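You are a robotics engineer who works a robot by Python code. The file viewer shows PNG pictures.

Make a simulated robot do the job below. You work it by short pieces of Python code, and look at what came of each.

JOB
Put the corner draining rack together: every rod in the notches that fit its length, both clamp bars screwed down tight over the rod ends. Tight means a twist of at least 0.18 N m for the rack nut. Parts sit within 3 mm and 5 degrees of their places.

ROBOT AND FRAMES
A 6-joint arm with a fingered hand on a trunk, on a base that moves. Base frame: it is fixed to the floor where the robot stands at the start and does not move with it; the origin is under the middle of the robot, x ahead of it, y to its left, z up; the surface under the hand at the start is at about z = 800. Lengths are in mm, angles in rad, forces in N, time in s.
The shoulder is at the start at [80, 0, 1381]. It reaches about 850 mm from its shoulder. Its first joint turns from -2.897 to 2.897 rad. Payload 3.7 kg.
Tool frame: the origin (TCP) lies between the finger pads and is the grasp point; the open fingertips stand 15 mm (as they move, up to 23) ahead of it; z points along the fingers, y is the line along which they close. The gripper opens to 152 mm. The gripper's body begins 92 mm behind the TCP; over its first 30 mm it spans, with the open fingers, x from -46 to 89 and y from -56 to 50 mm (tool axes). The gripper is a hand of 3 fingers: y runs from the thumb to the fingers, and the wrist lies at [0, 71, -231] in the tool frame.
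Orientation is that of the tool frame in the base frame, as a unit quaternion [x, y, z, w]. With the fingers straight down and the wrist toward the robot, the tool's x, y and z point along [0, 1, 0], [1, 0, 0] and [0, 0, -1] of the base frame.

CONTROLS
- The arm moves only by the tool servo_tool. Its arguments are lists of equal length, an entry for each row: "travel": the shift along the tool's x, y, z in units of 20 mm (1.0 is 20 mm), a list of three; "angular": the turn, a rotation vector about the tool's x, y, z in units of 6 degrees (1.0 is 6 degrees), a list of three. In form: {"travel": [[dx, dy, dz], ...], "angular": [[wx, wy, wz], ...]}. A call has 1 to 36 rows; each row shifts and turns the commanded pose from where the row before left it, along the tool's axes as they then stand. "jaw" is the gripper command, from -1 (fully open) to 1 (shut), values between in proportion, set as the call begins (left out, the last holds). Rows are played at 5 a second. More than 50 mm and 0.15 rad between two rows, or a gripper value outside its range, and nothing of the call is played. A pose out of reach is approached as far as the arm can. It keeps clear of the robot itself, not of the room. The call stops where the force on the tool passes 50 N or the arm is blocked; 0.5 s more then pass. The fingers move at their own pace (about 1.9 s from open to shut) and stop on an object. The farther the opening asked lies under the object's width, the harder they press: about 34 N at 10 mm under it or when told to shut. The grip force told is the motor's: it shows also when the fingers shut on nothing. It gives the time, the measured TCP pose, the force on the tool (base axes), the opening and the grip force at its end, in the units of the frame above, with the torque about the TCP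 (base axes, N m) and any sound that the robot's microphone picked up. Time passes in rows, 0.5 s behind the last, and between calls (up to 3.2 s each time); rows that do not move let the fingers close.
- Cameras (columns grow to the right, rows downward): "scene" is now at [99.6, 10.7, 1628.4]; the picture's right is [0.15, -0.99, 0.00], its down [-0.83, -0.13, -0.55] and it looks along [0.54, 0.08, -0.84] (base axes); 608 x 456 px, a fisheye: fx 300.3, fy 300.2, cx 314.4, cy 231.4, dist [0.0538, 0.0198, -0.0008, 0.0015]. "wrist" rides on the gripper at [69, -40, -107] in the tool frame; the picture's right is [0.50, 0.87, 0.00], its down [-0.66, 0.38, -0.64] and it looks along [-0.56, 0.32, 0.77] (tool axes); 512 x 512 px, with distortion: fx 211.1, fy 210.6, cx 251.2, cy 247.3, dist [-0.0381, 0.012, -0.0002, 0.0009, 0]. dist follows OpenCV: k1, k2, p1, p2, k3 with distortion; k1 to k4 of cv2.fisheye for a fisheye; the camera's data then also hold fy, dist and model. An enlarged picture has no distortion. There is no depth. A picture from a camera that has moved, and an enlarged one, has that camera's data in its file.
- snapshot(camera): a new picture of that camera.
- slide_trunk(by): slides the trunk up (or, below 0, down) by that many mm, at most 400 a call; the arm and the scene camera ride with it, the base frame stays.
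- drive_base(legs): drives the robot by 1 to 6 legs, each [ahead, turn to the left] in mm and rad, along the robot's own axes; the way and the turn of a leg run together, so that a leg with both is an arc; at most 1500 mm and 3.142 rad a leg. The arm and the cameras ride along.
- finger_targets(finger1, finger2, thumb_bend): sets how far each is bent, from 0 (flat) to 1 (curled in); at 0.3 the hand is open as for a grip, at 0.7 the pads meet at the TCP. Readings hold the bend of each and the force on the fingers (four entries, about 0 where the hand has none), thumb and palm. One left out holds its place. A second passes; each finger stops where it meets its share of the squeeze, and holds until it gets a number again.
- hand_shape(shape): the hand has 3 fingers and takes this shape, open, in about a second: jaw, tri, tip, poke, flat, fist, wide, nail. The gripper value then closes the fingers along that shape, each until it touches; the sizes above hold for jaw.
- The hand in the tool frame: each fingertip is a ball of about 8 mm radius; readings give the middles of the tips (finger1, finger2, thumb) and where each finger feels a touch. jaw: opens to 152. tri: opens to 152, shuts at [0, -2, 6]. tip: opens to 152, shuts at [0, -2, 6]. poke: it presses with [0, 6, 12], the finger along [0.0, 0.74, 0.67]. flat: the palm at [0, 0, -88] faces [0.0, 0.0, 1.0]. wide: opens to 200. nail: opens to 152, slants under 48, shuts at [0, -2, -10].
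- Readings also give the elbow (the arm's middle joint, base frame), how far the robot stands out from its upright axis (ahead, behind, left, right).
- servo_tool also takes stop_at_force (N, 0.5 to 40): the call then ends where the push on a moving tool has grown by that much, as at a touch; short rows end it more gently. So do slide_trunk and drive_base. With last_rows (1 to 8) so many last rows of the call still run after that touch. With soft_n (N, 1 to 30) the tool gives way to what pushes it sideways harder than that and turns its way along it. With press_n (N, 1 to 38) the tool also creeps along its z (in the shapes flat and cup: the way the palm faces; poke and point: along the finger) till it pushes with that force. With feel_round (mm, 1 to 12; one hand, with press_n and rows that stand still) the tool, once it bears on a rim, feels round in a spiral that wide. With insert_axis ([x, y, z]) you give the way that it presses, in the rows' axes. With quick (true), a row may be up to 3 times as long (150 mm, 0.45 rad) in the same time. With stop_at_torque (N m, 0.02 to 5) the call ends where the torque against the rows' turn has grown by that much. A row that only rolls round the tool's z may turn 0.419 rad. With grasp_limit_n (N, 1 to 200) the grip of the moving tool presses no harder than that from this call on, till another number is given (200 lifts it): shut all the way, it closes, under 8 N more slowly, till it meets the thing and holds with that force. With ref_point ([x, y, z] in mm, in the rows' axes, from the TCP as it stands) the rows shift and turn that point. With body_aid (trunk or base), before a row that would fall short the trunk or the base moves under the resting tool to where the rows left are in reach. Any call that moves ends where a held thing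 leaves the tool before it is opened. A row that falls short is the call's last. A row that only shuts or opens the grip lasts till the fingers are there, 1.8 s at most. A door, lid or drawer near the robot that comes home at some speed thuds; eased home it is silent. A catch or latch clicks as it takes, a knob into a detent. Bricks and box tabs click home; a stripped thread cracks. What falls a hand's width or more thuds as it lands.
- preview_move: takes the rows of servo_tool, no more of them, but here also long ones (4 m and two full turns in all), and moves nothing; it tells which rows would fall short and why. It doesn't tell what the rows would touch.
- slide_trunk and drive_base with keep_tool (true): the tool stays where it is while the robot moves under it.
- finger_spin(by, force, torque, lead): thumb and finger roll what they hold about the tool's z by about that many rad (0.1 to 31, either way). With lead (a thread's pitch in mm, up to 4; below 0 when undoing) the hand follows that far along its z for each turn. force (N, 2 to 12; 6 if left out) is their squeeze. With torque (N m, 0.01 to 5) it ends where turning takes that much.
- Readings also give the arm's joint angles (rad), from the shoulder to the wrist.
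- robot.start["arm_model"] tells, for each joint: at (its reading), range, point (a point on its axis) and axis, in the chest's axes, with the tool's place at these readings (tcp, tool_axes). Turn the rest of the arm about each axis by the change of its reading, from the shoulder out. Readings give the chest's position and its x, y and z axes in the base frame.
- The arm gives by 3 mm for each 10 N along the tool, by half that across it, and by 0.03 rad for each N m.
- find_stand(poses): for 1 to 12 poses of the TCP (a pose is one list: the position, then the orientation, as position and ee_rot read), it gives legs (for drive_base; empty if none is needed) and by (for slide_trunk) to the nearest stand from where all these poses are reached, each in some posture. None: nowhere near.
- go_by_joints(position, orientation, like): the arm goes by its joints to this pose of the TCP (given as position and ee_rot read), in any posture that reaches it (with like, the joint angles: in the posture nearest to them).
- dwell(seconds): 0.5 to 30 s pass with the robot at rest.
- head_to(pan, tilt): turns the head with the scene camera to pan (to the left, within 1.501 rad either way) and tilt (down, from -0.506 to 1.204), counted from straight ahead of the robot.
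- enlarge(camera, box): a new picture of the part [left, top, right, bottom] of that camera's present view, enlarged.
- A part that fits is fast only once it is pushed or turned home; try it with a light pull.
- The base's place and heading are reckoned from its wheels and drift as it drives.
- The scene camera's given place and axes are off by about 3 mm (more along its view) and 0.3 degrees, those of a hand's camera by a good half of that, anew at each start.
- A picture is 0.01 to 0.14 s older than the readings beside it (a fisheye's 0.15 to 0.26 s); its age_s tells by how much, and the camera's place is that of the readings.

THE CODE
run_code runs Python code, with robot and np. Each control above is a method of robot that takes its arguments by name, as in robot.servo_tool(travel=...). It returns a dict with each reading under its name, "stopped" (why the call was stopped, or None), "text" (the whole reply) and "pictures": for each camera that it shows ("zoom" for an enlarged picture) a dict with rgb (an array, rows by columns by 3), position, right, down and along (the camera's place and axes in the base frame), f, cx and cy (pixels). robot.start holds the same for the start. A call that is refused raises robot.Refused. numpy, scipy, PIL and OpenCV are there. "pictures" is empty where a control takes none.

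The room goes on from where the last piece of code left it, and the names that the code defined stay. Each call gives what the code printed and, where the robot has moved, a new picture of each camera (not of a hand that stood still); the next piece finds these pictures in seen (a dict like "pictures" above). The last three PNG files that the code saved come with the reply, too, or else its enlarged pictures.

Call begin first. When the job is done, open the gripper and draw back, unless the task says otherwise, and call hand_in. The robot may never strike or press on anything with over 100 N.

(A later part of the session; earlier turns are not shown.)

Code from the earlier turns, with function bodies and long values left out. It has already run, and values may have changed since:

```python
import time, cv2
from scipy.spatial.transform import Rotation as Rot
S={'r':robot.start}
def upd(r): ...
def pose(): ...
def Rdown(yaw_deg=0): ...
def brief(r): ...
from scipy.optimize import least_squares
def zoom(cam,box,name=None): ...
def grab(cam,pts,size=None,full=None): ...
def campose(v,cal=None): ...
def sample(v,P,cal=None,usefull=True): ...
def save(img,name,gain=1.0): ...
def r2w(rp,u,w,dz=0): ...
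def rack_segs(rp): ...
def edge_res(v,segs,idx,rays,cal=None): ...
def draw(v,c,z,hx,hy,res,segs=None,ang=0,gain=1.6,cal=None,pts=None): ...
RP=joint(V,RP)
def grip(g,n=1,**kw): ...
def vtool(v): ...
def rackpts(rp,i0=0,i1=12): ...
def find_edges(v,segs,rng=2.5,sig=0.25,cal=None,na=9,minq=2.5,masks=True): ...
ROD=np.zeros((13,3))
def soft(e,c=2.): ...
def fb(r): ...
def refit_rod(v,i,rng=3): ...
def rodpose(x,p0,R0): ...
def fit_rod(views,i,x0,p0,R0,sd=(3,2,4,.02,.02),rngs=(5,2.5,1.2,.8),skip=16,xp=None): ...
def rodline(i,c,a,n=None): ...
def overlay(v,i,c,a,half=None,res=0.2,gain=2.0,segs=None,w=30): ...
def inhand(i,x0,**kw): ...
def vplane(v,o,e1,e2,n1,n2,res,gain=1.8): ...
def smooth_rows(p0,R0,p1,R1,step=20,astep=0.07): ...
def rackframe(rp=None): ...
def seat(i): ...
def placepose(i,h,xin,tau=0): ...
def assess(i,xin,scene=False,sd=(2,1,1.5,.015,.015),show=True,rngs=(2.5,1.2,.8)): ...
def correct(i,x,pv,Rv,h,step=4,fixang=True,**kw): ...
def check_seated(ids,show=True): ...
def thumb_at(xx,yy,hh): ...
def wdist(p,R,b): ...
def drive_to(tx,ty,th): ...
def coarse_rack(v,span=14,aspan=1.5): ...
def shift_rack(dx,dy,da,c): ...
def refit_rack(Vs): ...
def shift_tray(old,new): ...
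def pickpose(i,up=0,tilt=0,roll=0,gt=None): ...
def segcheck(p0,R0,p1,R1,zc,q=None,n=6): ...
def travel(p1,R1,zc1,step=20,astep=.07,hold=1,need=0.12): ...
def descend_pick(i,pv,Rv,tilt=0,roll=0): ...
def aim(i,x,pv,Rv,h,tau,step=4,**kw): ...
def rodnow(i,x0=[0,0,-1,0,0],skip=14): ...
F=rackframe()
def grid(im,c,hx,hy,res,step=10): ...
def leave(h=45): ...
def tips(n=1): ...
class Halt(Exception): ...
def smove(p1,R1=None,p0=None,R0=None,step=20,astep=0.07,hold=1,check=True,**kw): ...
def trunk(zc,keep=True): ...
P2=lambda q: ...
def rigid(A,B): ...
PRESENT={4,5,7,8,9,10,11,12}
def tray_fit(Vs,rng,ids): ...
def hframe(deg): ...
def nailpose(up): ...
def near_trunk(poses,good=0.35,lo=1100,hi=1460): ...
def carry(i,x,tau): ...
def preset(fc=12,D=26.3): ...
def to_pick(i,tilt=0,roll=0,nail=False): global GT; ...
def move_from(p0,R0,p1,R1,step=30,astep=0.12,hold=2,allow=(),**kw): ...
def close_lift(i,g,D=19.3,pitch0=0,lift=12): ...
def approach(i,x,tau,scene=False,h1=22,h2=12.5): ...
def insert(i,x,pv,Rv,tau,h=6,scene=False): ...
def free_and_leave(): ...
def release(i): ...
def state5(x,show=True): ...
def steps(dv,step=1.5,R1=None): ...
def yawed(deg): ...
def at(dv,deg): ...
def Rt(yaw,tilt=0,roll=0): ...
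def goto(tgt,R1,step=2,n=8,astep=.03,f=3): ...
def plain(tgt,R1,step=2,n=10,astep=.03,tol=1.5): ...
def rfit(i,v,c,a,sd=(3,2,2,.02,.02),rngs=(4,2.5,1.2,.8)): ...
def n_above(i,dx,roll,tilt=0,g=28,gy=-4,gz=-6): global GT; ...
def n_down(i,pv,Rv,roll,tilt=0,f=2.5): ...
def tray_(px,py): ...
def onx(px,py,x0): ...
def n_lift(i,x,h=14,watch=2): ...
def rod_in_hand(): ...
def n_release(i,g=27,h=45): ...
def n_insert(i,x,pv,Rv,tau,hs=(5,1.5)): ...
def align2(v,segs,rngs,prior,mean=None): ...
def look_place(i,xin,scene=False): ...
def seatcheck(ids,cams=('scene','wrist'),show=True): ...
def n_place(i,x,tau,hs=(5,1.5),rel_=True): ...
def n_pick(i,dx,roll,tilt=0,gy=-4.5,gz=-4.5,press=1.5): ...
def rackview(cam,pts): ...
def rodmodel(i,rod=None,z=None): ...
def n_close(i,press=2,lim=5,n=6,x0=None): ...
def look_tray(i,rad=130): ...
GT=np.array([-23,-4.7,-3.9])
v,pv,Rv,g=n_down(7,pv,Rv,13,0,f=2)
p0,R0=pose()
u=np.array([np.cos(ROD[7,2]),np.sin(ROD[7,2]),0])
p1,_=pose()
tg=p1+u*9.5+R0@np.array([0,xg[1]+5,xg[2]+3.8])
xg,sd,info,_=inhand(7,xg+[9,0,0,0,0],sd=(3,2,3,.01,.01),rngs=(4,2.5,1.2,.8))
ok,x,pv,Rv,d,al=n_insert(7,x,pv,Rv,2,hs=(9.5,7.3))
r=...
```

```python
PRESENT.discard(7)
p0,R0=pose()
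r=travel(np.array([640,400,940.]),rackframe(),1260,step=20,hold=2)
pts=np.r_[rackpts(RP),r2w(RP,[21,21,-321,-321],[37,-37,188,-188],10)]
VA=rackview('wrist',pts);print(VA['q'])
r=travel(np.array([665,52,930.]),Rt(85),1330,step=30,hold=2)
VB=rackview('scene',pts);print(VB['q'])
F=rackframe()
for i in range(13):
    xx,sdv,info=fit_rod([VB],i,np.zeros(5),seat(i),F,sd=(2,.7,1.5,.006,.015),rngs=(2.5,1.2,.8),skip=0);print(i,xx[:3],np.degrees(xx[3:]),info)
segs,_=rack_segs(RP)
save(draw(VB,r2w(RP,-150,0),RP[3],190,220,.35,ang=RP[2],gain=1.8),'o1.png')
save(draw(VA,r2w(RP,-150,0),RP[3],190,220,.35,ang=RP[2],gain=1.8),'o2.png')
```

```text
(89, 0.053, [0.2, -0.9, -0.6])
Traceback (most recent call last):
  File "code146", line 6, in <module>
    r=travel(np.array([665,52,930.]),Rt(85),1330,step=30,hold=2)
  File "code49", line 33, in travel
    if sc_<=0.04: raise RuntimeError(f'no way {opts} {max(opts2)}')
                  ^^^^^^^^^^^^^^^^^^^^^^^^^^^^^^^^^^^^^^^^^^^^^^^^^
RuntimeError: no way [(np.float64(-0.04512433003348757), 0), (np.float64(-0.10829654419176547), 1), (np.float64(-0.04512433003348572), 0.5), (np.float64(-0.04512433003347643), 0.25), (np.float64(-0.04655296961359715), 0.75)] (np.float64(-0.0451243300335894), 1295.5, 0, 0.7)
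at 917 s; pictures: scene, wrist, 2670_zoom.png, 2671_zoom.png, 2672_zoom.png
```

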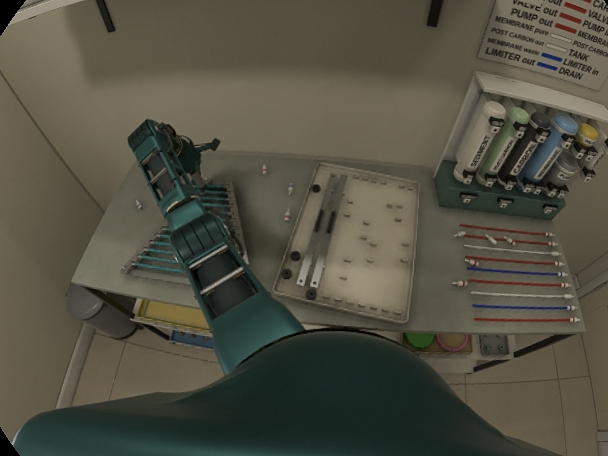

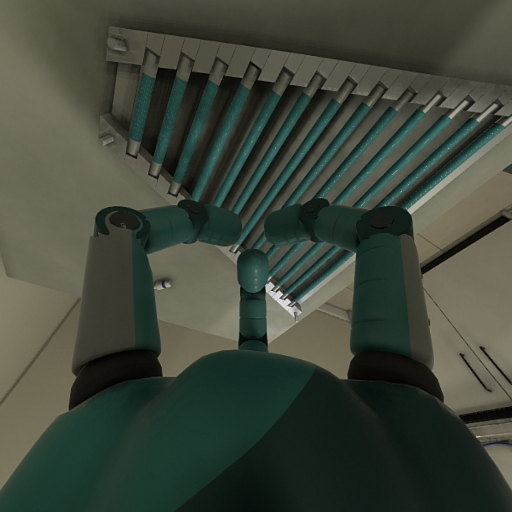

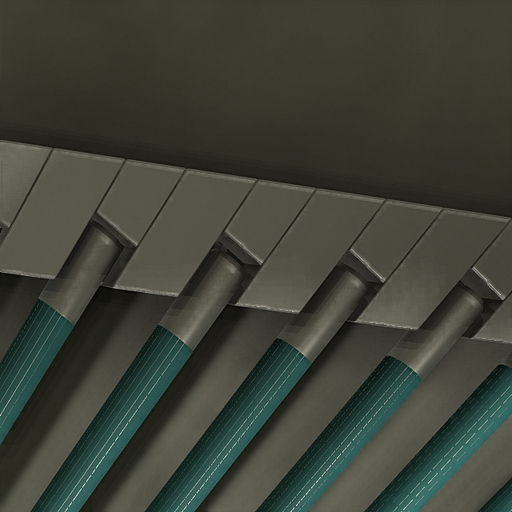

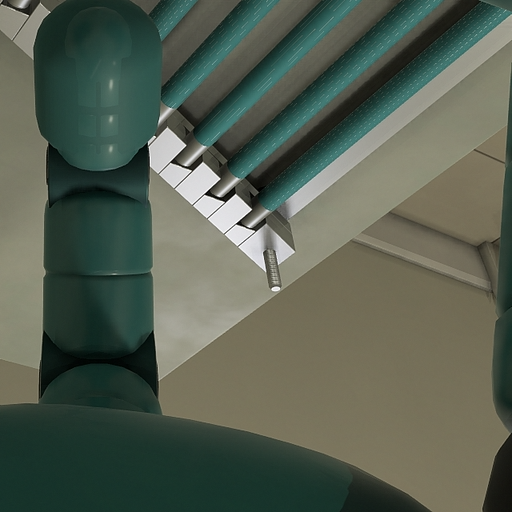

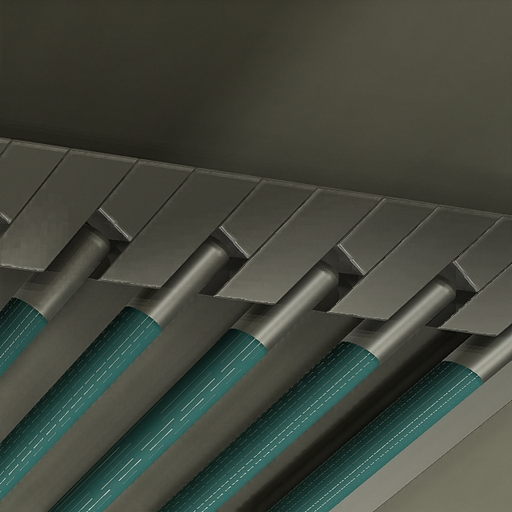

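```python
p=np.array([668,52,905.]);R=Rt(85)
zc,s=near_trunk([(p,R),(p-[0,0,70],R)],good=.25);print(zc,s)
r=travel(p,R,zc,step=30,hold=2)
VB=rackview('scene',pts);print(VB['q'])
F=rackframe()
for i in range(13):
    xx,sdv,info=fit_rod([VB],i,np.zeros(5),seat(i),F,sd=(2,.7,1.5,.006,.015),rngs=(2.5,1.2,.8),skip=0);print(i,xx[:3],np.degrees(xx[3:]),info)
segs,_=rack_segs(RP)
save(draw(VB,r2w(RP,-150,0),RP[3],190,220,.35,ang=RP[2],gain=1.8),'o1.png')
VC=grab('wrist',np.array([[x_,y_,817.] for x_ in range(440,900,25) for y_ in range(-10,130,25)]),size=130)
save(np.hstack([draw(VC,(665,60),z_,220,70,.35,ang=np.radians(-5)) for z_ in (816.3,836)]),'o2.png')
```

```text
1370.0 0.14117547671939468
(102, 0.069, [2.8, 3.6, 1.8])
0 [ 0.86 -0.38 -1.08] [-0.03  0.25] [('s', 90, 88, [(-1, -0.01), (1, 0.02)])]
1 [ 0.97 -0.46 -1.08] [-0.03  0.08] [('s', 126, 121, [(-1, -0.01), (1, 0.01)])]
2 [ 1.   -0.46 -1.02] [-0.03  0.12] [('s', 134, 127, [(-1, -0.0), (1, 0.01)])]
3 [ 0.96 -0.49 -0.99] [-0.04  0.07] [('s', 136, 134, [(-1, -0.0), (1, 0.01)])]
4 [-0.9  -0.09 -0.07] [-0.   -0.02] [('s', 136, 135, [(-1, -0.0), (1, -0.0)])]
5 [ 0.95 -0.6  -0.91] [ 0.03 -0.06] [('s', 138, 135, [(-1, 0.01), (1, -0.0)])]
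6 [-0.76 -0.22 -0.06] [0.22 0.12] [('s', 138, 132, [(-1, 0.01), (1, -0.01)])]
7 [-0.31  0.2   0.59] [-0.07  0.15] [('s', 138, 135, [(-1, -0.01), (1, 0.0)])]
8 [-0.54 -0.03  0.04] [0.05 0.13] [('s', 138, 137, [(-1, -0.0), (1, -0.0)])]
9 [ 0.43 -0.1  -0.17] [-0.16 -0.03] [('s', 138, 136, [(-1, -0.0), (1, 0.01)])]
10 [-1.09  0.1  -0.22] [-0.08 -0.07] [('s', 138, 135, [(-1, -0.0), (1, -0.0)])]
11 [-0.42  0.1  -0.07] [ 0.01 -0.  ] [('s', 138, 136, [(-1, -0.0), (1, -0.0)])]
12 [-1.39  0.51  0.23] [-0.07  0.14] [('s', 138, 137, [(-1, -0.01), (1, -0.0)])]
at 926 s; pictures: scene, wrist, o1.png, o2.png
```

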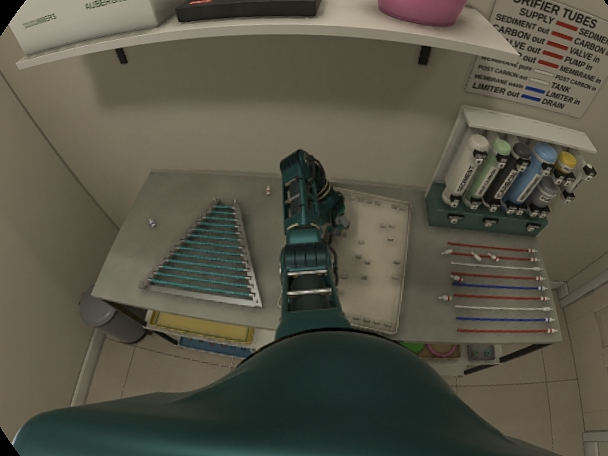

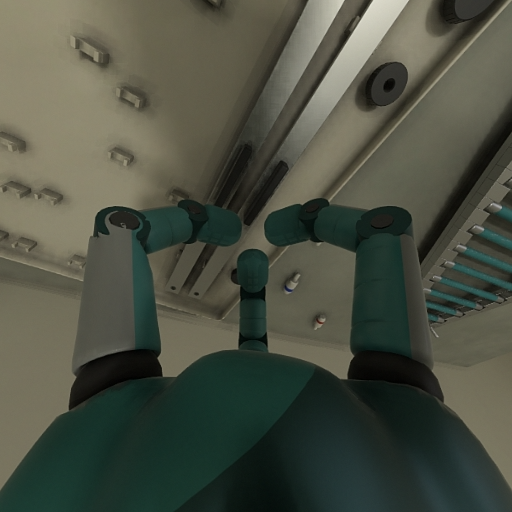

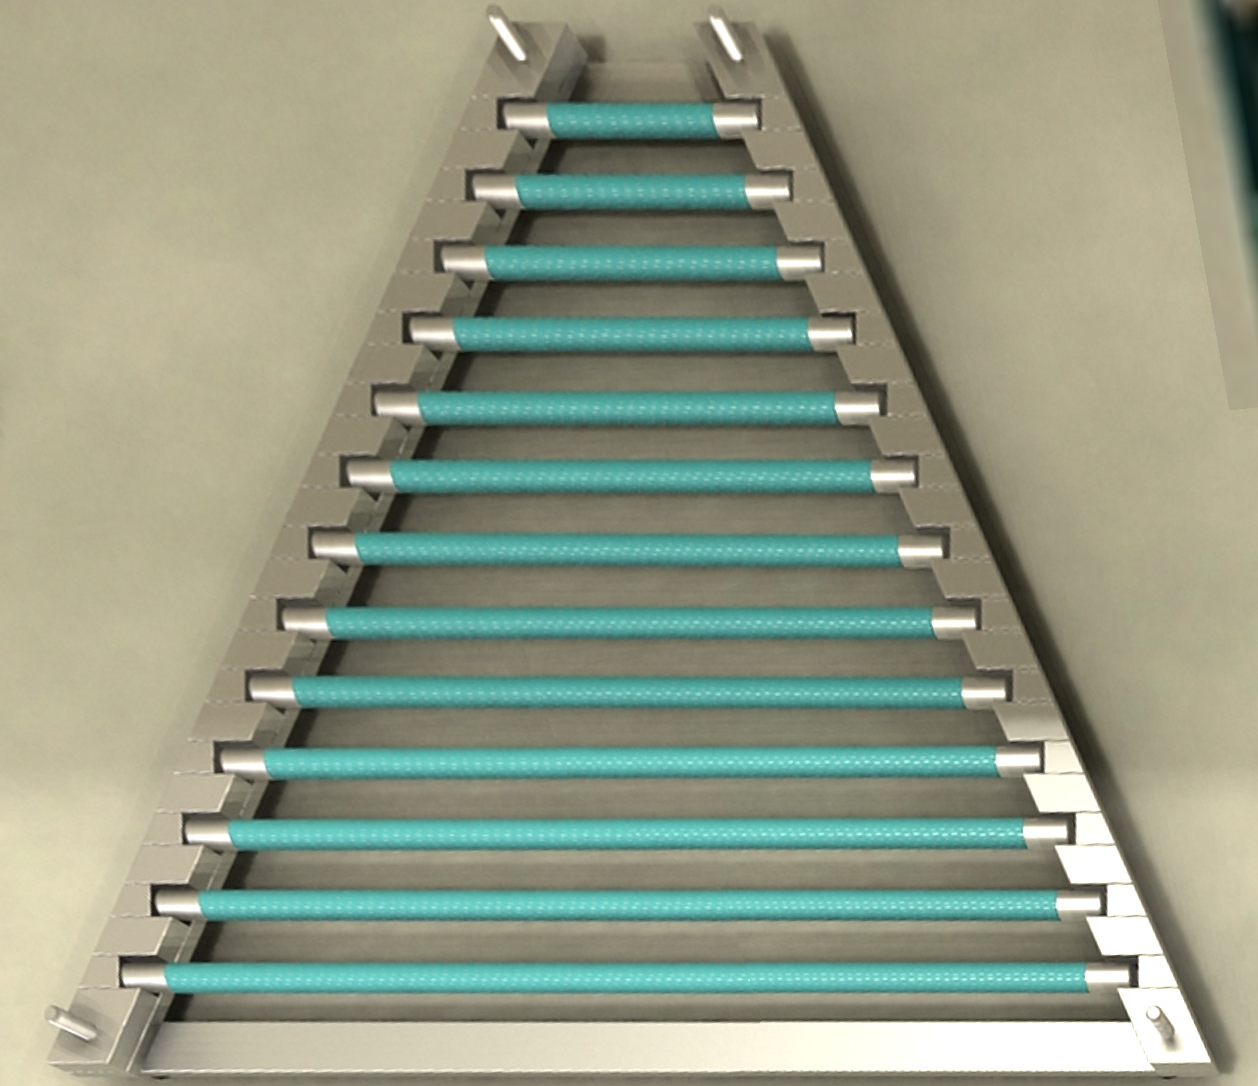

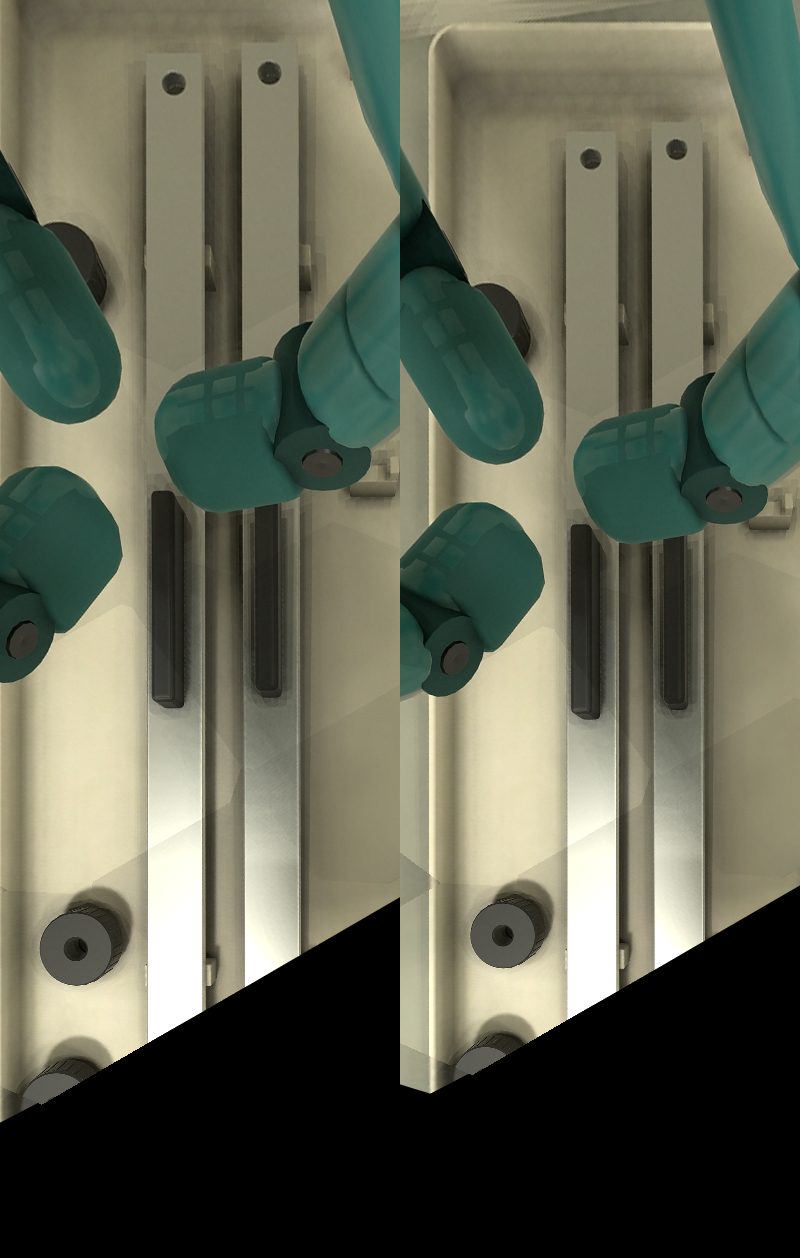

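```python
sp=robot.snapshot(camera='scene')['pictures']['scene']
def sray(px,py,sp):
    K=np.array([[300.3,0,314.4],[0,300.2,231.4],[0,0,1]]);D=np.array([0.0538,0.0198,-0.0008,0.0015])
    u=cv2.fisheye.undistortPoints(np.array([[[px,py]]],float),K,D)[0,0];return np.array(sp['position']),np.array(sp['right'])*u[0]+np.array(sp['down'])*u[1]+np.array(sp['along'])
for q in [(92,293,800),(151,172,800),(60,385,0),(85,340,0),(250,329,800),(560,342,800)]:
    p,d=sray(q[0],q[1],sp);print(q,p+d*(q[2]-p[2])/d[2])
print(S['r']['stands out'],S['r']['robot x, y, heading'])
```

```text
(92, 293, 800) [352.6  779.11 800.  ]
(151, 172, 800) [898.18 808.03 800.  ]
(60, 385, 0) [-103.46 1500.76    0.  ]
(85, 340, 0) [ 212.99 1438.66    0.  ]
(250, 329, 800) [367.26 209.96 800.  ]
(560, 342, 800) [ 427.57 -751.53  800.  ]
[652.0, 268.0, 304.0, 304.0] [86.0, -13.4, 0.015]
at 926 s; pictures: none, as the robot has not moved
```

```python
p=np.array([600,60,935.]);R=Rt(130)
zc,s=near_trunk([(p,R)],good=.3,hi=1470);print(zc,s)
r=travel(p,R,zc,step=30);print(brief(r))
r=upd(robot.drive_base(legs=[[-100,0],[0,1.42],[277,0],[0,-1.405]]));print(r['stopped'],r['robot x, y, heading'],r['chest position'],r['position'])
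```

```text
1400.0 0.34925827392516284
t=930.0 pos=[599.6, 60.4, 934.8] q=[-0.341, 0.94, 0.001, -0.002] F=[0.6, -0.3, 0.6] T=[-0.03, 0.0, 0.02] gap=17.7 ff=0.0 stop=None
None [22.0, 266.2, 0.052] [21.0, 264.3, 1399.2] [530.4, 356.5, 933.9]
at 940 s; pictures: scene, wrist
```

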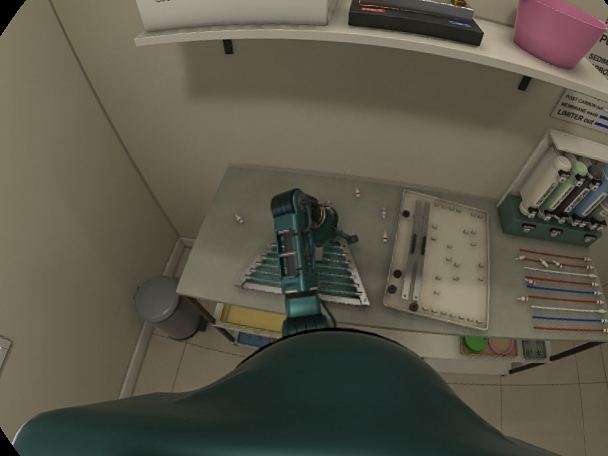

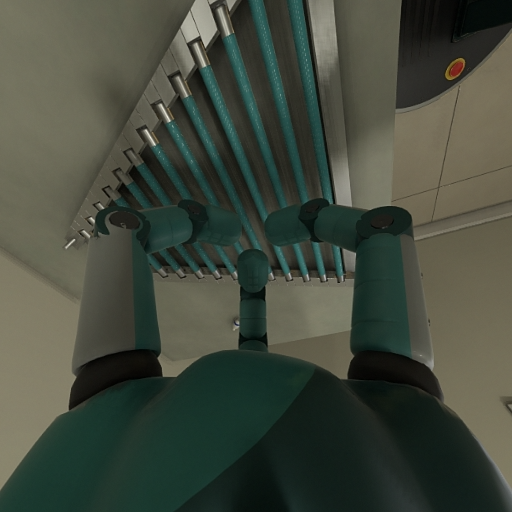

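```python
r=upd(robot.drive_base(legs=[[42,0]]));print(r['stopped'],r['robot x, y, heading'],r['chest position'],r['position'])
r=upd(robot.dwell(seconds=.5))
pts=np.r_[rackpts(RP),r2w(RP,[21,21,-321,-321],[37,-37,188,-188],10)]
V1=grab('wrist',pts,size=125);RP_old=RP.copy()
b,c=coarse_rack(V1,span=20,aspan=2.5);print(b);shift_rack(b[1],b[2],b[3],c);refit_rack([V1])
segs,_=rack_segs(RP);save(draw(V1,r2w(RP,-150,0),RP[3],190,220,.35,segs=segs,ang=RP[2],gain=1.8),'o1.png')
```

```text
None [61.7, 265.4, 0.053] [64.0, 266.3, 1400.4] [573.9, 358.9, 934.5]
(np.float64(234.06460617685593), np.float64(2.5), np.float64(-6.0), np.float64(-0.009599310885968833), np.float64(4.123357338561616))
rack [756.45 405.57] 2.86 824.41 [(73, np.float64(0.05))]
at 942 s; pictures: scene, wrist, o1.png
```

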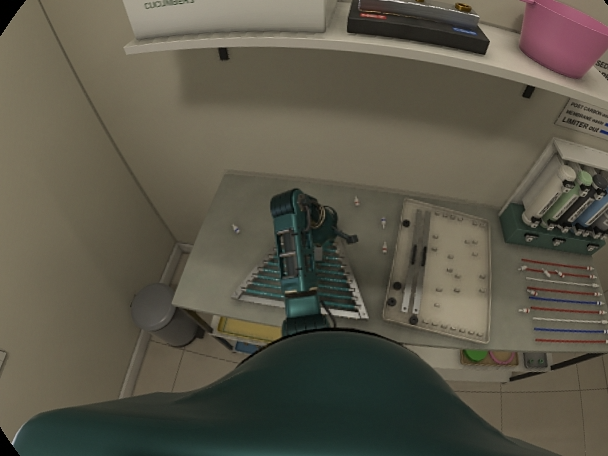

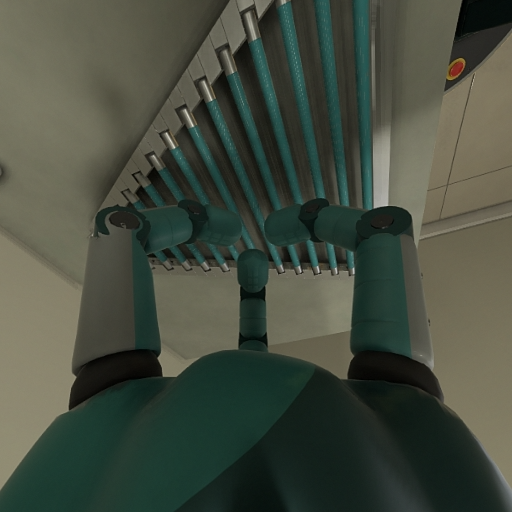

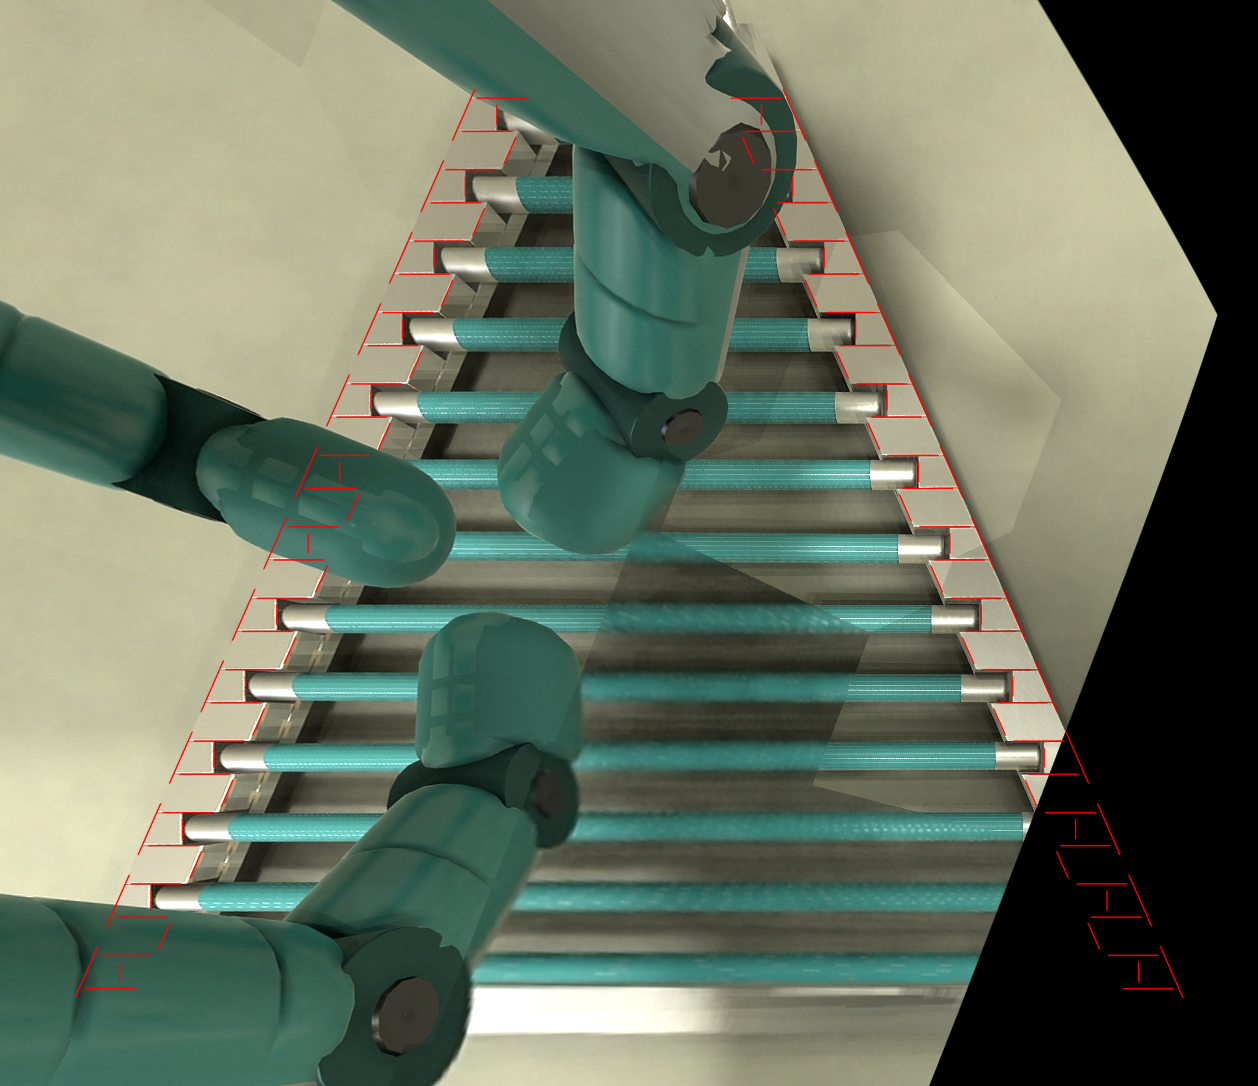

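```python
def carry_frame(P,old,new):
    da=new[2]-old[2];Rz=Rot.from_euler('z',da).as_matrix()[:2,:2];P=np.array(P,float);P[...,:2]=(P[...,:2]-old[:2])@Rz.T+new[:2];return P
pb=carry_frame([668,52,905.],RP_old,RP);print(pb)
p=np.r_[pb[:2],900];R=Rt(84.5)
zc,s=near_trunk([(p,R),(p-[0,0,70],R)],good=.25);print(zc,s)
r=travel(p,R,zc,step=30,hold=2)
V2=rackview('scene',np.r_[rackpts(RP),r2w(RP,[21,21,-321,-321],[37,-37,188,-188],10)]);print(V2['q'])
SU=np.array([[20.8,37.8],[20.8,-37.8],[-320.9,188.5],[-320.9,-188.5]])
def studim(v,rp,k,dz,res=.08,h=12):
    c=r2w(rp,*SU[k]);im=draw(v,c,rp[3]+dz,h,h,res,ang=rp[2],gain=1.6);n=im.shape[0]//2
    cv2.circle(im,(n*16,n*16),int(3/res*16),(255,0,0),1,cv2.LINE_AA,4);return im
rows=[]
for v,rp in ((VA,RP_old),(VB,RP_old),(V2,RP)):
    rows.append(np.hstack([studim(v,rp,k,19) for k in range(4)]))
save(np.vstack(rows),'o1.png')
V3=grab('wrist',np.array([[x_,y_,817.] for x_ in range(440,900,25) for y_ in range(-10,130,25)]),size=130)
```

```text
[667.15  46.04 905.  ]
1280.0 0.35216858159398634
(89, 0.099, [-0.4, 5.5, -1.0])
at 949 s; pictures: scene, wrist, o1.png
```

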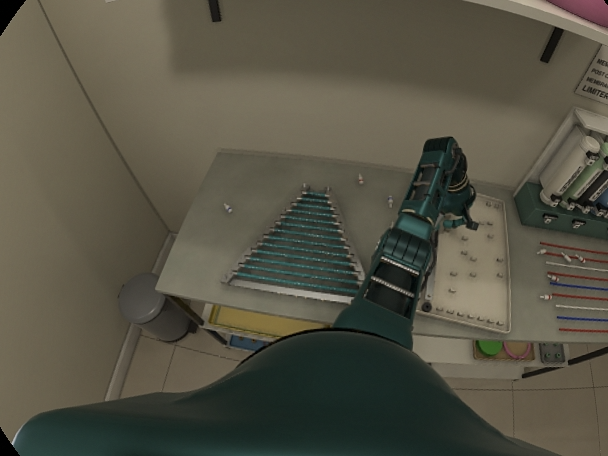

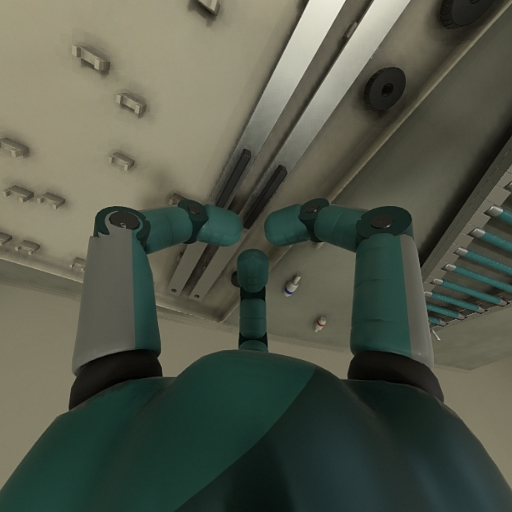

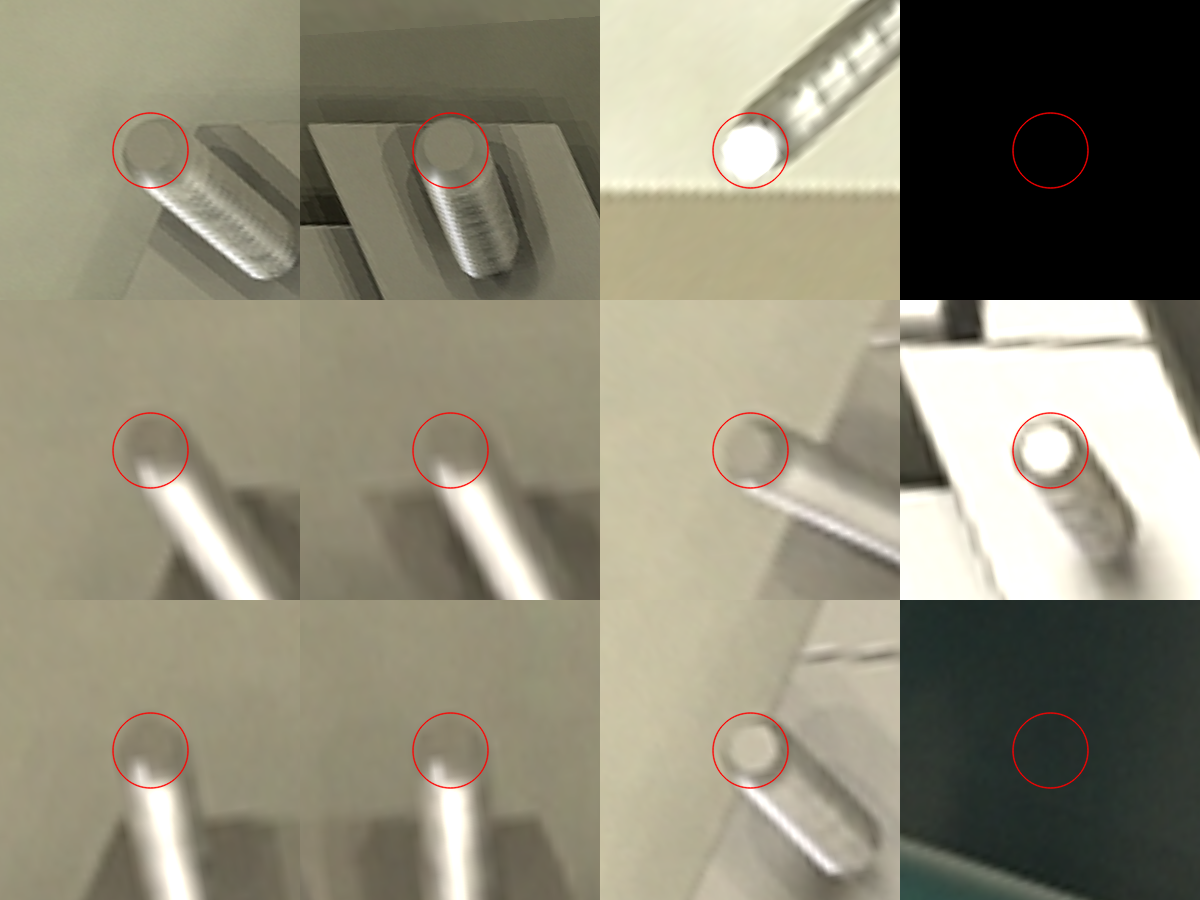

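```python
SU=np.array([[20.9,37.7],[20.9,-37.7],[-320.8,188.3],[-320.8,-188.3]])
BH=186.7;BL=197.2;BW=10.;BT=4.
# bar frame like the tool's: x toward the robot, y to the left, z down; origin = middle of the top face
def barpose(x,p0,R0): return p0+R0@x[:3],R0@Rot.from_rotvec(x[3:6]).as_matrix()
def bar_segs(v,c,B,facing=True):
    cam=B.T@(campose(v)[0]-c);S_=[];K=[]
    for sg in (1,-1):
        face=cam[1]*sg>BW
        if face and not facing: continue
        z=BT if face else 0
        for a in np.arange(-190,190,10.):
            S_.append([(a+1,sg*BW,z),(a+9,sg*BW,z)]);K.append('f' if face else 's')
    for sg in (1,-1):
        if cam[0]*sg<BL:
            for b in (-8,-2.5,3): S_.append([(sg*BL,b,0),(sg*BL,b+5,0)]);K.append('e')
        for t in np.arange(12)*np.pi/6:
            n=np.array([np.cos(t),np.sin(t)]);tg=np.array([-n[1],n[0]]);m=np.array([sg*BH,0])+3.96*n
            S_.append([np.r_[m-tg*.6,0],np.r_[m+tg*.6,0]]);K.append('h')
    return np.array(S_,float),np.array(K)
def fit_bar(views,x0,p0,R0,sd=(3,3,2,.02,.02,.02),rngs=(3,1.5,.9),xp=None,verbose=True):
    x=np.array(x0,float);xp=x.copy() if xp is None else np.array(xp,float);W={'s':.55,'f':.2,'e':.6,'h':.7}
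    for rg in rngs:
        c,B=barpose(x,p0,R0);ob=[]
        for v in views:
            sl,K=bar_segs(v,c,B);idx,rays,s=find_edges(v,c+sl@B.T,rg,minq=3);ob.append((sl,K,idx,rays,np.array([W[k] for k in K[idx]])))
        def res(x):
            c,B=barpose(x,p0,R0);return [edge_res(v,c+o[0]@B.T,o[2],o[3]) for v,o in zip(views,ob)]
        def f(x): return np.concatenate([(x-xp)/np.array(sd)]+[soft(e/(.12*max(1,rg)*(1 if v['cam']=='wrist' else 1.5)),2)*o[4] for v,o,e in zip(views,ob,res(x))])
        o=least_squares(f,x,x_scale=[1,1,1,.01,.01,.01]);x=o.x
    sdv=np.sqrt(np.diag(np.linalg.inv(o.jac.T@o.jac)));info=[]
    for v,ob_,e in zip(views,ob,res(x)):
        K=ob_[1][ob_[2]];info.append(v['cam'][0]+':'+' '.join(f"{k}{(np.abs(e[K==k])<.25).sum()}/{(K==k).sum()}" for k in 'sfeh'))
    return x,sdv,info
def bar_im(v,c,B,x0=-215,x1=215,w=22,res=.28,gain=1.6,marks=()):
    t=np.arange(x0,x1,res);s=np.arange(-w,w,res);P=c+t[None,:,None]*B[:,0]-s[:,None,None]*B[:,1]
    im=np.clip(sample(v,P)*gain,0,255).astype(np.uint8).copy();p=campose(v)[0];q=lambda a,b:(int((a-x0)/res*16),int((w-b)/res*16))
    cs=[(BL,BW),(BL,-BW),(-BL,-BW),(-BL,BW)]
    for a,b in zip(cs,cs[1:]+cs[:1]): cv2.line(im,q(*a),q(*b),(255,255,0),1,cv2.LINE_AA,4)
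    for sg in (1,-1): cv2.circle(im,q(sg*BH,0),int(4/res*16),(255,255,0),1,cv2.LINE_AA,4)
    for Q in marks:
        Q=p+(Q-p)*((c-p)@B[:,2])/((Q-p)@B[:,2]);l=B.T@(Q-c);cv2.circle(im,q(l[0],l[1]),int(2.8/res*16),(255,0,0),1,cv2.LINE_AA,4)
    return im
BAR={}
ims=[]
for k,lat in ((1,70-175*.35),(2,70-270.5*.35)):
    a=np.radians(-5);al=4.3 if k==1 else 8
    c=np.r_[carry_frame(np.array([665,60])+al*np.array([np.cos(a),np.sin(a)])+lat*np.array([-np.sin(a),np.cos(a)]),RP_old,RP),816.3];B=Rdown(84.5)
    xb,sdv,info=fit_bar([V3],np.zeros(6),c,B,sd=(4,4,.7,.002,.003,.02),rngs=(4,2.5,1.5,.9));BAR[k]=barpose(xb,c,B);print(k,BAR[k][0],np.degrees(xb[3:]),sdv[:3],info)
    ims+=[bar_im(V3,*BAR[k]),bar_im(V3,*BAR[k],-215,-215+430*.08/.28,14,.08),bar_im(V3,*BAR[k],-20,-20+430*.08/.28,14,.08)]
n=min(i.shape[1] for i in ims);save(np.vstack([i[:,:n] for i in ims]),'o1.png')
```

```text
1 [673.02  62.3  816.26] [ 0.01 -0.04 -0.13] [1.05 0.23 0.64] ['w:s27/33 f0/27 e3/3 h12/12']
2 [673.52  28.27 816.27] [-0.   -0.01 -0.23] [1.07 0.12 0.64] ['w:s27/27 f8/24 e0/0 h12/12']
at 949 s; pictures: o1.png
```

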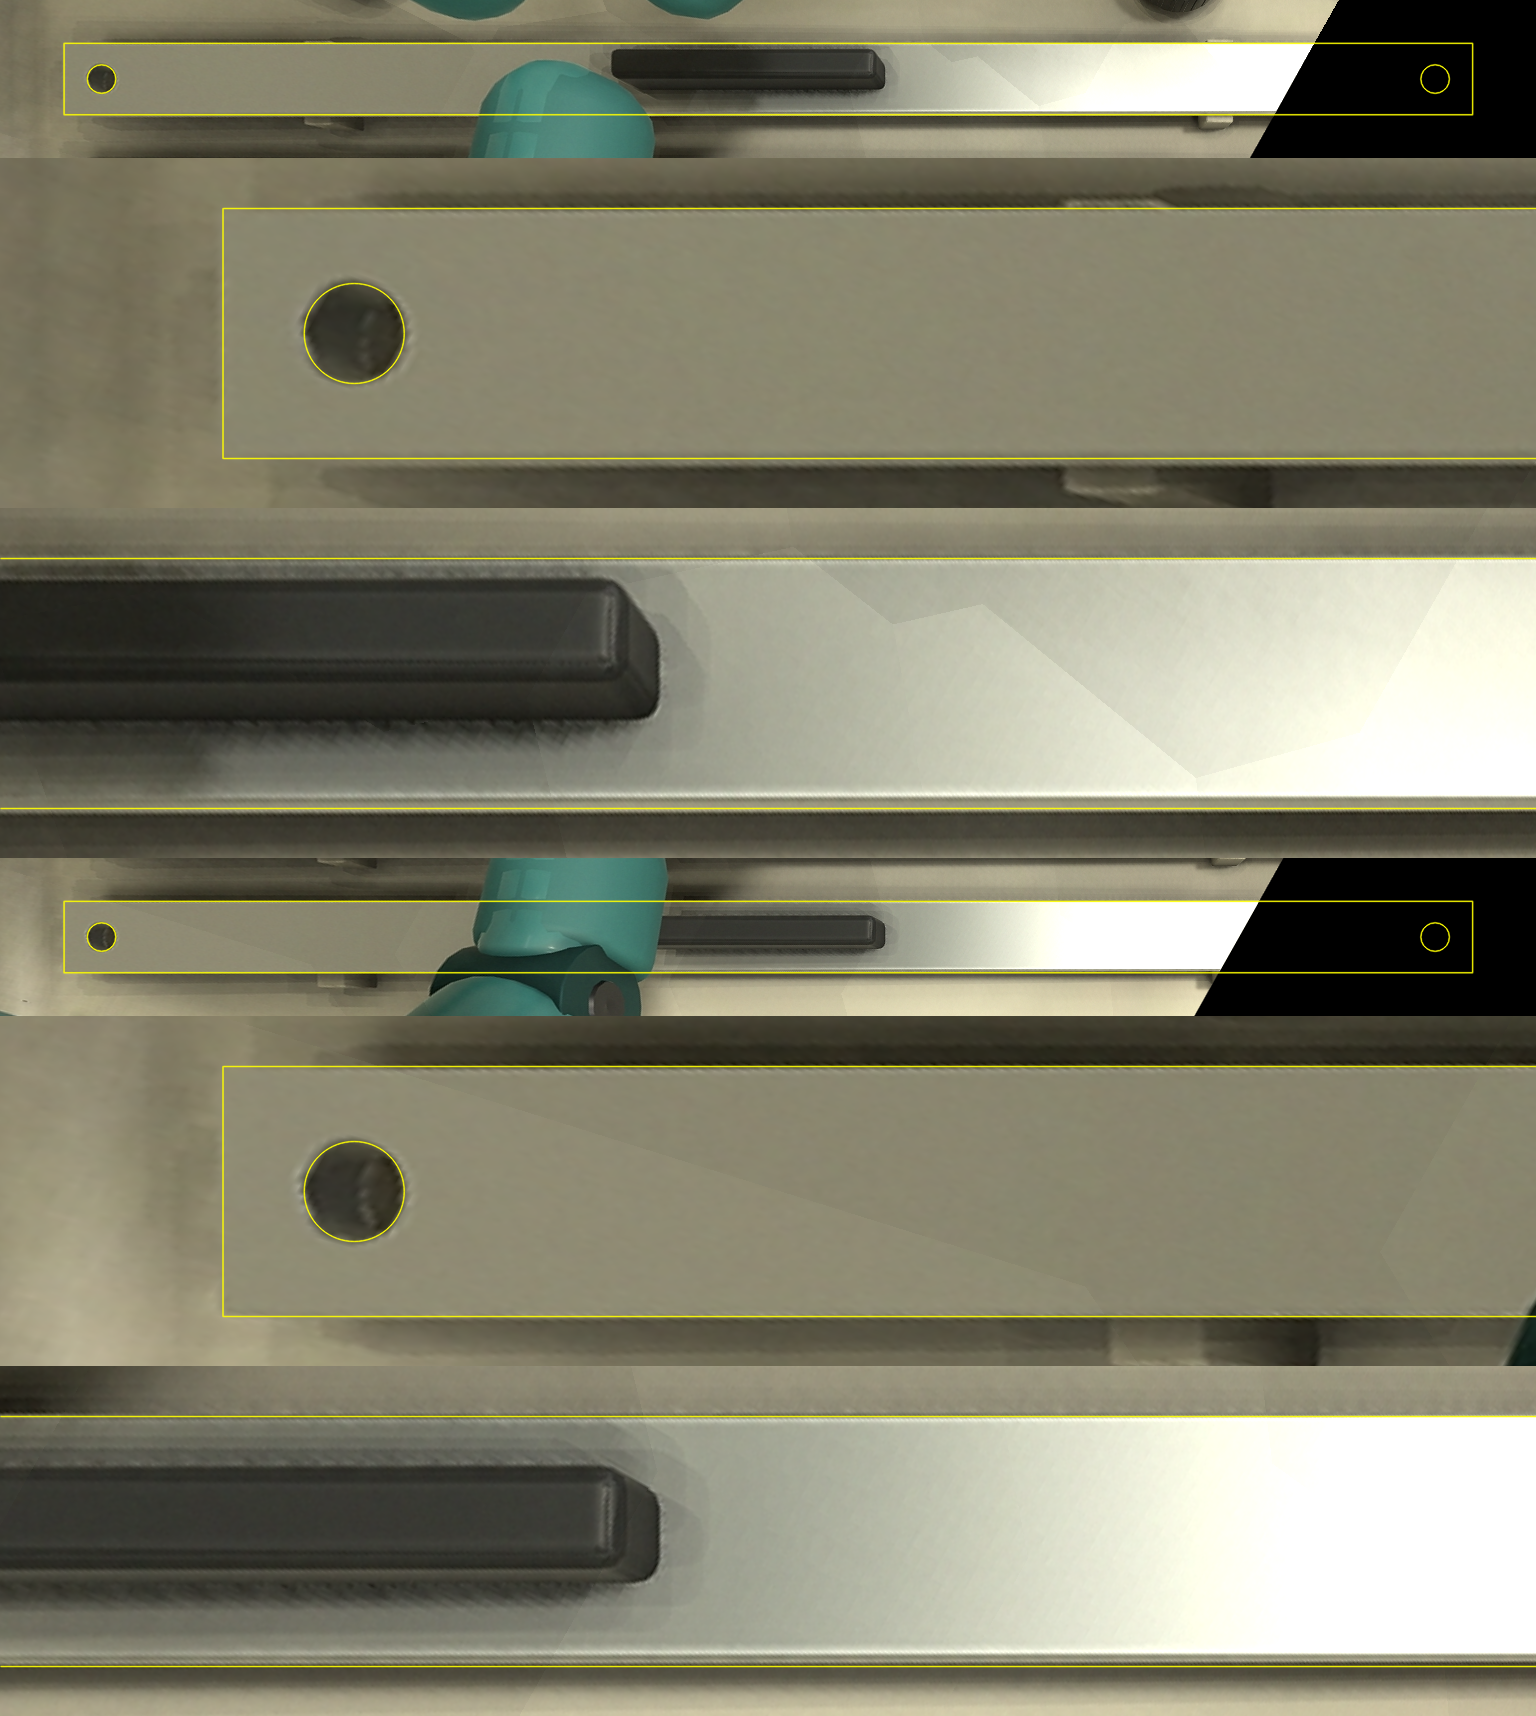

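```python
def bar_segs(v,c,B,facing=True):
    cam=B.T@(campose(v)[0]-c);S_=[];K=[]
    for sg in (1,-1):
        face=cam[1]*sg>BW
        for a in np.arange(-190,190,10.):
            S_.append([(a+1,sg*BW,0),(a+9,sg*BW,0)]);K.append('f' if face else 's')
    for sg in (1,-1):
        if cam[0]*sg<BL:
            for b in (-8,-2.5,3): S_.append([(sg*BL,b,0),(sg*BL,b+5,0)]);K.append('e')
        for t in np.arange(12)*np.pi/6:
            n=np.array([np.cos(t),np.sin(t)]);tg=np.array([-n[1],n[0]]);m=np.array([sg*BH,0])+3.96*n
            S_.append([np.r_[m-tg*.6,0],np.r_[m+tg*.6,0]]);K.append('h')
    return np.array(S_,float),np.array(K)
BW=9.6
for k in (1,2):
    xb,sdv,info=fit_bar([V3],np.zeros(6),*BAR[k],sd=(4,4,.7,.002,.003,.02),rngs=(1.5,.9));BAR[k]=barpose(xb,*BAR[k]);c,B=BAR[k];print(c,info)
    sl,K=bar_segs(V3,c,B);idx,rays,s=find_edges(V3,c+sl@B.T,1.2,minq=3)
    for kk in 'sf':
        m=K[idx]==kk;print(kk,np.c_[sl[idx[m],0,0],s[m]].round(2).tolist()[::2])
r=upd(robot.hand_shape(shape='jaw'));r=grip(18,2,grasp_limit_n=25);print(fb(r))
```

```text
[672.35  62.62 816.55] ['w:s27/33 f1/1 e3/3 h11/12']
s [[-189.0, -0.02], [-169.0, -0.04], [-149.0, -0.1], [-129.0, -0.79], [-109.0, -0.12], [-89.0, -0.14], [-69.0, -0.13], [-29.0, 0.38], [1.0, 0.42], [21.0, 0.12], [41.0, 0.06], [61.0, 0.05], [81.0, -0.01], [101.0, -0.06], [121.0, -0.02], [141.0, -0.05]]
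f [[-29.0, 1.14], [-9.0, 1.12], [11.0, 1.09], [31.0, 1.07], [51.0, 1.04], [71.0, 1.04], [91.0, 1.02], [111.0, 1.01], [131.0, 0.99]]
[672.79  28.61 816.68] ['w:s25/27 f1/24 e0/0 h11/12']
s [[-189.0, -0.05], [-169.0, -0.12], [-149.0, -0.16], [-129.0, -0.18], [-109.0, -0.18], [-89.0, -0.21], [-19.0, -0.27], [1.0, -0.0], [21.0, 0.07], [41.0, 0.03], [61.0, 0.03], [81.0, 0.01], [101.0, -0.03], [121.0, -0.05]]
f [[-189.0, 0.71], [-169.0, 0.7], [-149.0, 0.67], [-129.0, 0.64], [-109.0, 0.67], [-19.0, 0.55], [1.0, 0.51], [21.0, 0.48], [41.0, 0.42], [61.0, 0.4], [81.0, 0.39], [101.0, 0.33]]
gap=16.9 ff=0.0 F=[0.01, 0.1, 0.06] fingers=[0.0, 0.0, 0.0, 0.0, 0.0, 0.1] tips=[[13.7, 7.5, 6.7], [-14.6, 7.3, 5.3], [0.5, -17.0, 6.5]] touch=None
at 953 s; pictures: scene, wrist
```

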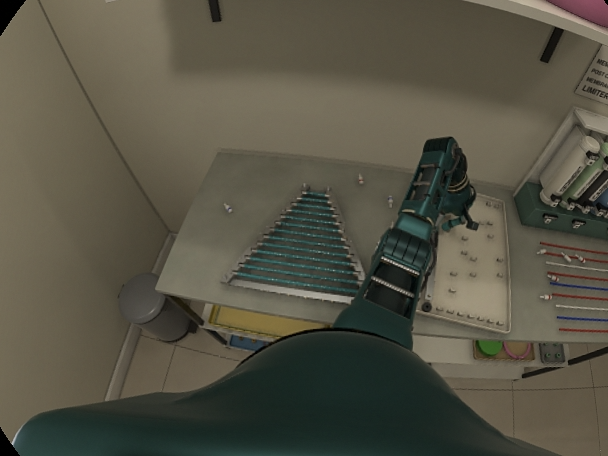

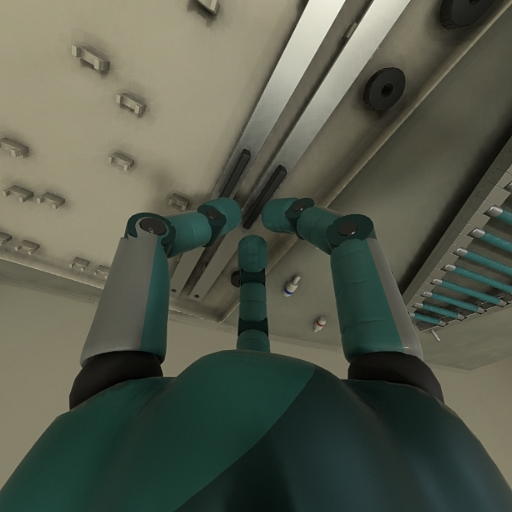

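```python
BW=9.78
def bar_segs(v,c,B,facing=True):
    cam=B.T@(campose(v)[0]-c);S_=[];K=[]
    for sg in (1,-1):
        face=cam[1]*sg>BW;z=BT if face else 0
        for a in np.arange(-190,190,10.):
            S_.append([(a+1,sg*BW,z),(a+9,sg*BW,z)]);K.append('f' if face else 's')
    for sg in (1,-1):
        if cam[0]*sg<BL:
            for b in (-8,-2.5,3): S_.append([(sg*BL,b,0),(sg*BL,b+5,0)]);K.append('e')
        for t in np.arange(12)*np.pi/6:
            n=np.array([np.cos(t),np.sin(t)]);tg=np.array([-n[1],n[0]]);m=np.array([sg*BH,0])+3.96*n
            S_.append([np.r_[m-tg*.6,0],np.r_[m+tg*.6,0]]);K.append('h')
    return np.array(S_,float),np.array(K)
def barpts(c,B): return c+np.array([[a,b,0] for a in np.arange(-200,201,20.) for b in (-10,10)])@B.T
def look_bar(k,sd=(4,4,1,.002,.004,.02),rngs=(3,1.5,.9)):
    v=grab('wrist',barpts(*BAR[k]),size=125);xb,sdv,info=fit_bar([v],np.zeros(6),*BAR[k],sd=sd,rngs=rngs);c,B=barpose(xb,*BAR[k]);pv,Rv=vtool(v)
    print('bar',c,np.degrees(np.arctan2(-B[1,0],-B[0,0])).round(2),info,'in tool',Rv.T@(c-pv),np.degrees(Rot.from_matrix(Rv.T@B).as_rotvec()));return v,c,B,pv,Rv
def barpick(c,B,up,roll,g):
    R=Rdown(90+np.degrees(np.arctan2(-B[1,0],-B[0,0])))@Rot.from_euler('x',roll,degrees=True).as_matrix()
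    return c+[0,0,10.5+up]-R@np.array(g),R      # g: the point of the handle 10.5 above the bar, in the tool frame
r=grip(26,2);print(tips())
GB=[0,-5.6,8.7]
p,R=barpick(*BAR[2],28,-5,GB);r=smove(p,R,step=12,hold=2)
v,c,B,pv,Rv=look_bar(2);BAR[2]=(c,B)
p,R=barpick(c,B,20,-5,GB);r=move_from(pv,Rv,p,R,step=5)
v,c,B,pv,Rv=look_bar(2);BAR[2]=(c,B);print('handle pt in tool',Rv.T@(c+[0,0,10.5]-pv))
save(bar_im(v,c,B),'o1.png');save(zoom('wrist',[150,110,370,330])['rgb'],'o2.png',2)
```

```text
[[ 17.6  10.4   5.6]
 [-17.8   9.7   5.1]
 [ -0.2 -20.9   6. ]]
bar [673.4   28.58 816.81] -5.46 ['w:s28/30 f20/21 e2/2 h11/12'] in tool [  1.54 -11.26  45.17] [ 5.11 -0.18  0.06]
bar [673.53  26.79 816.9 ] -5.49 ['w:s30/30 f22/22 e2/2 h11/12'] in tool [-0.32 -7.41 40.02] [ 5.05 -0.23  0.16]
handle pt in tool [-0.33 -6.49 29.56]
at 956 s; pictures: scene, wrist, o1.png, o2.png
```

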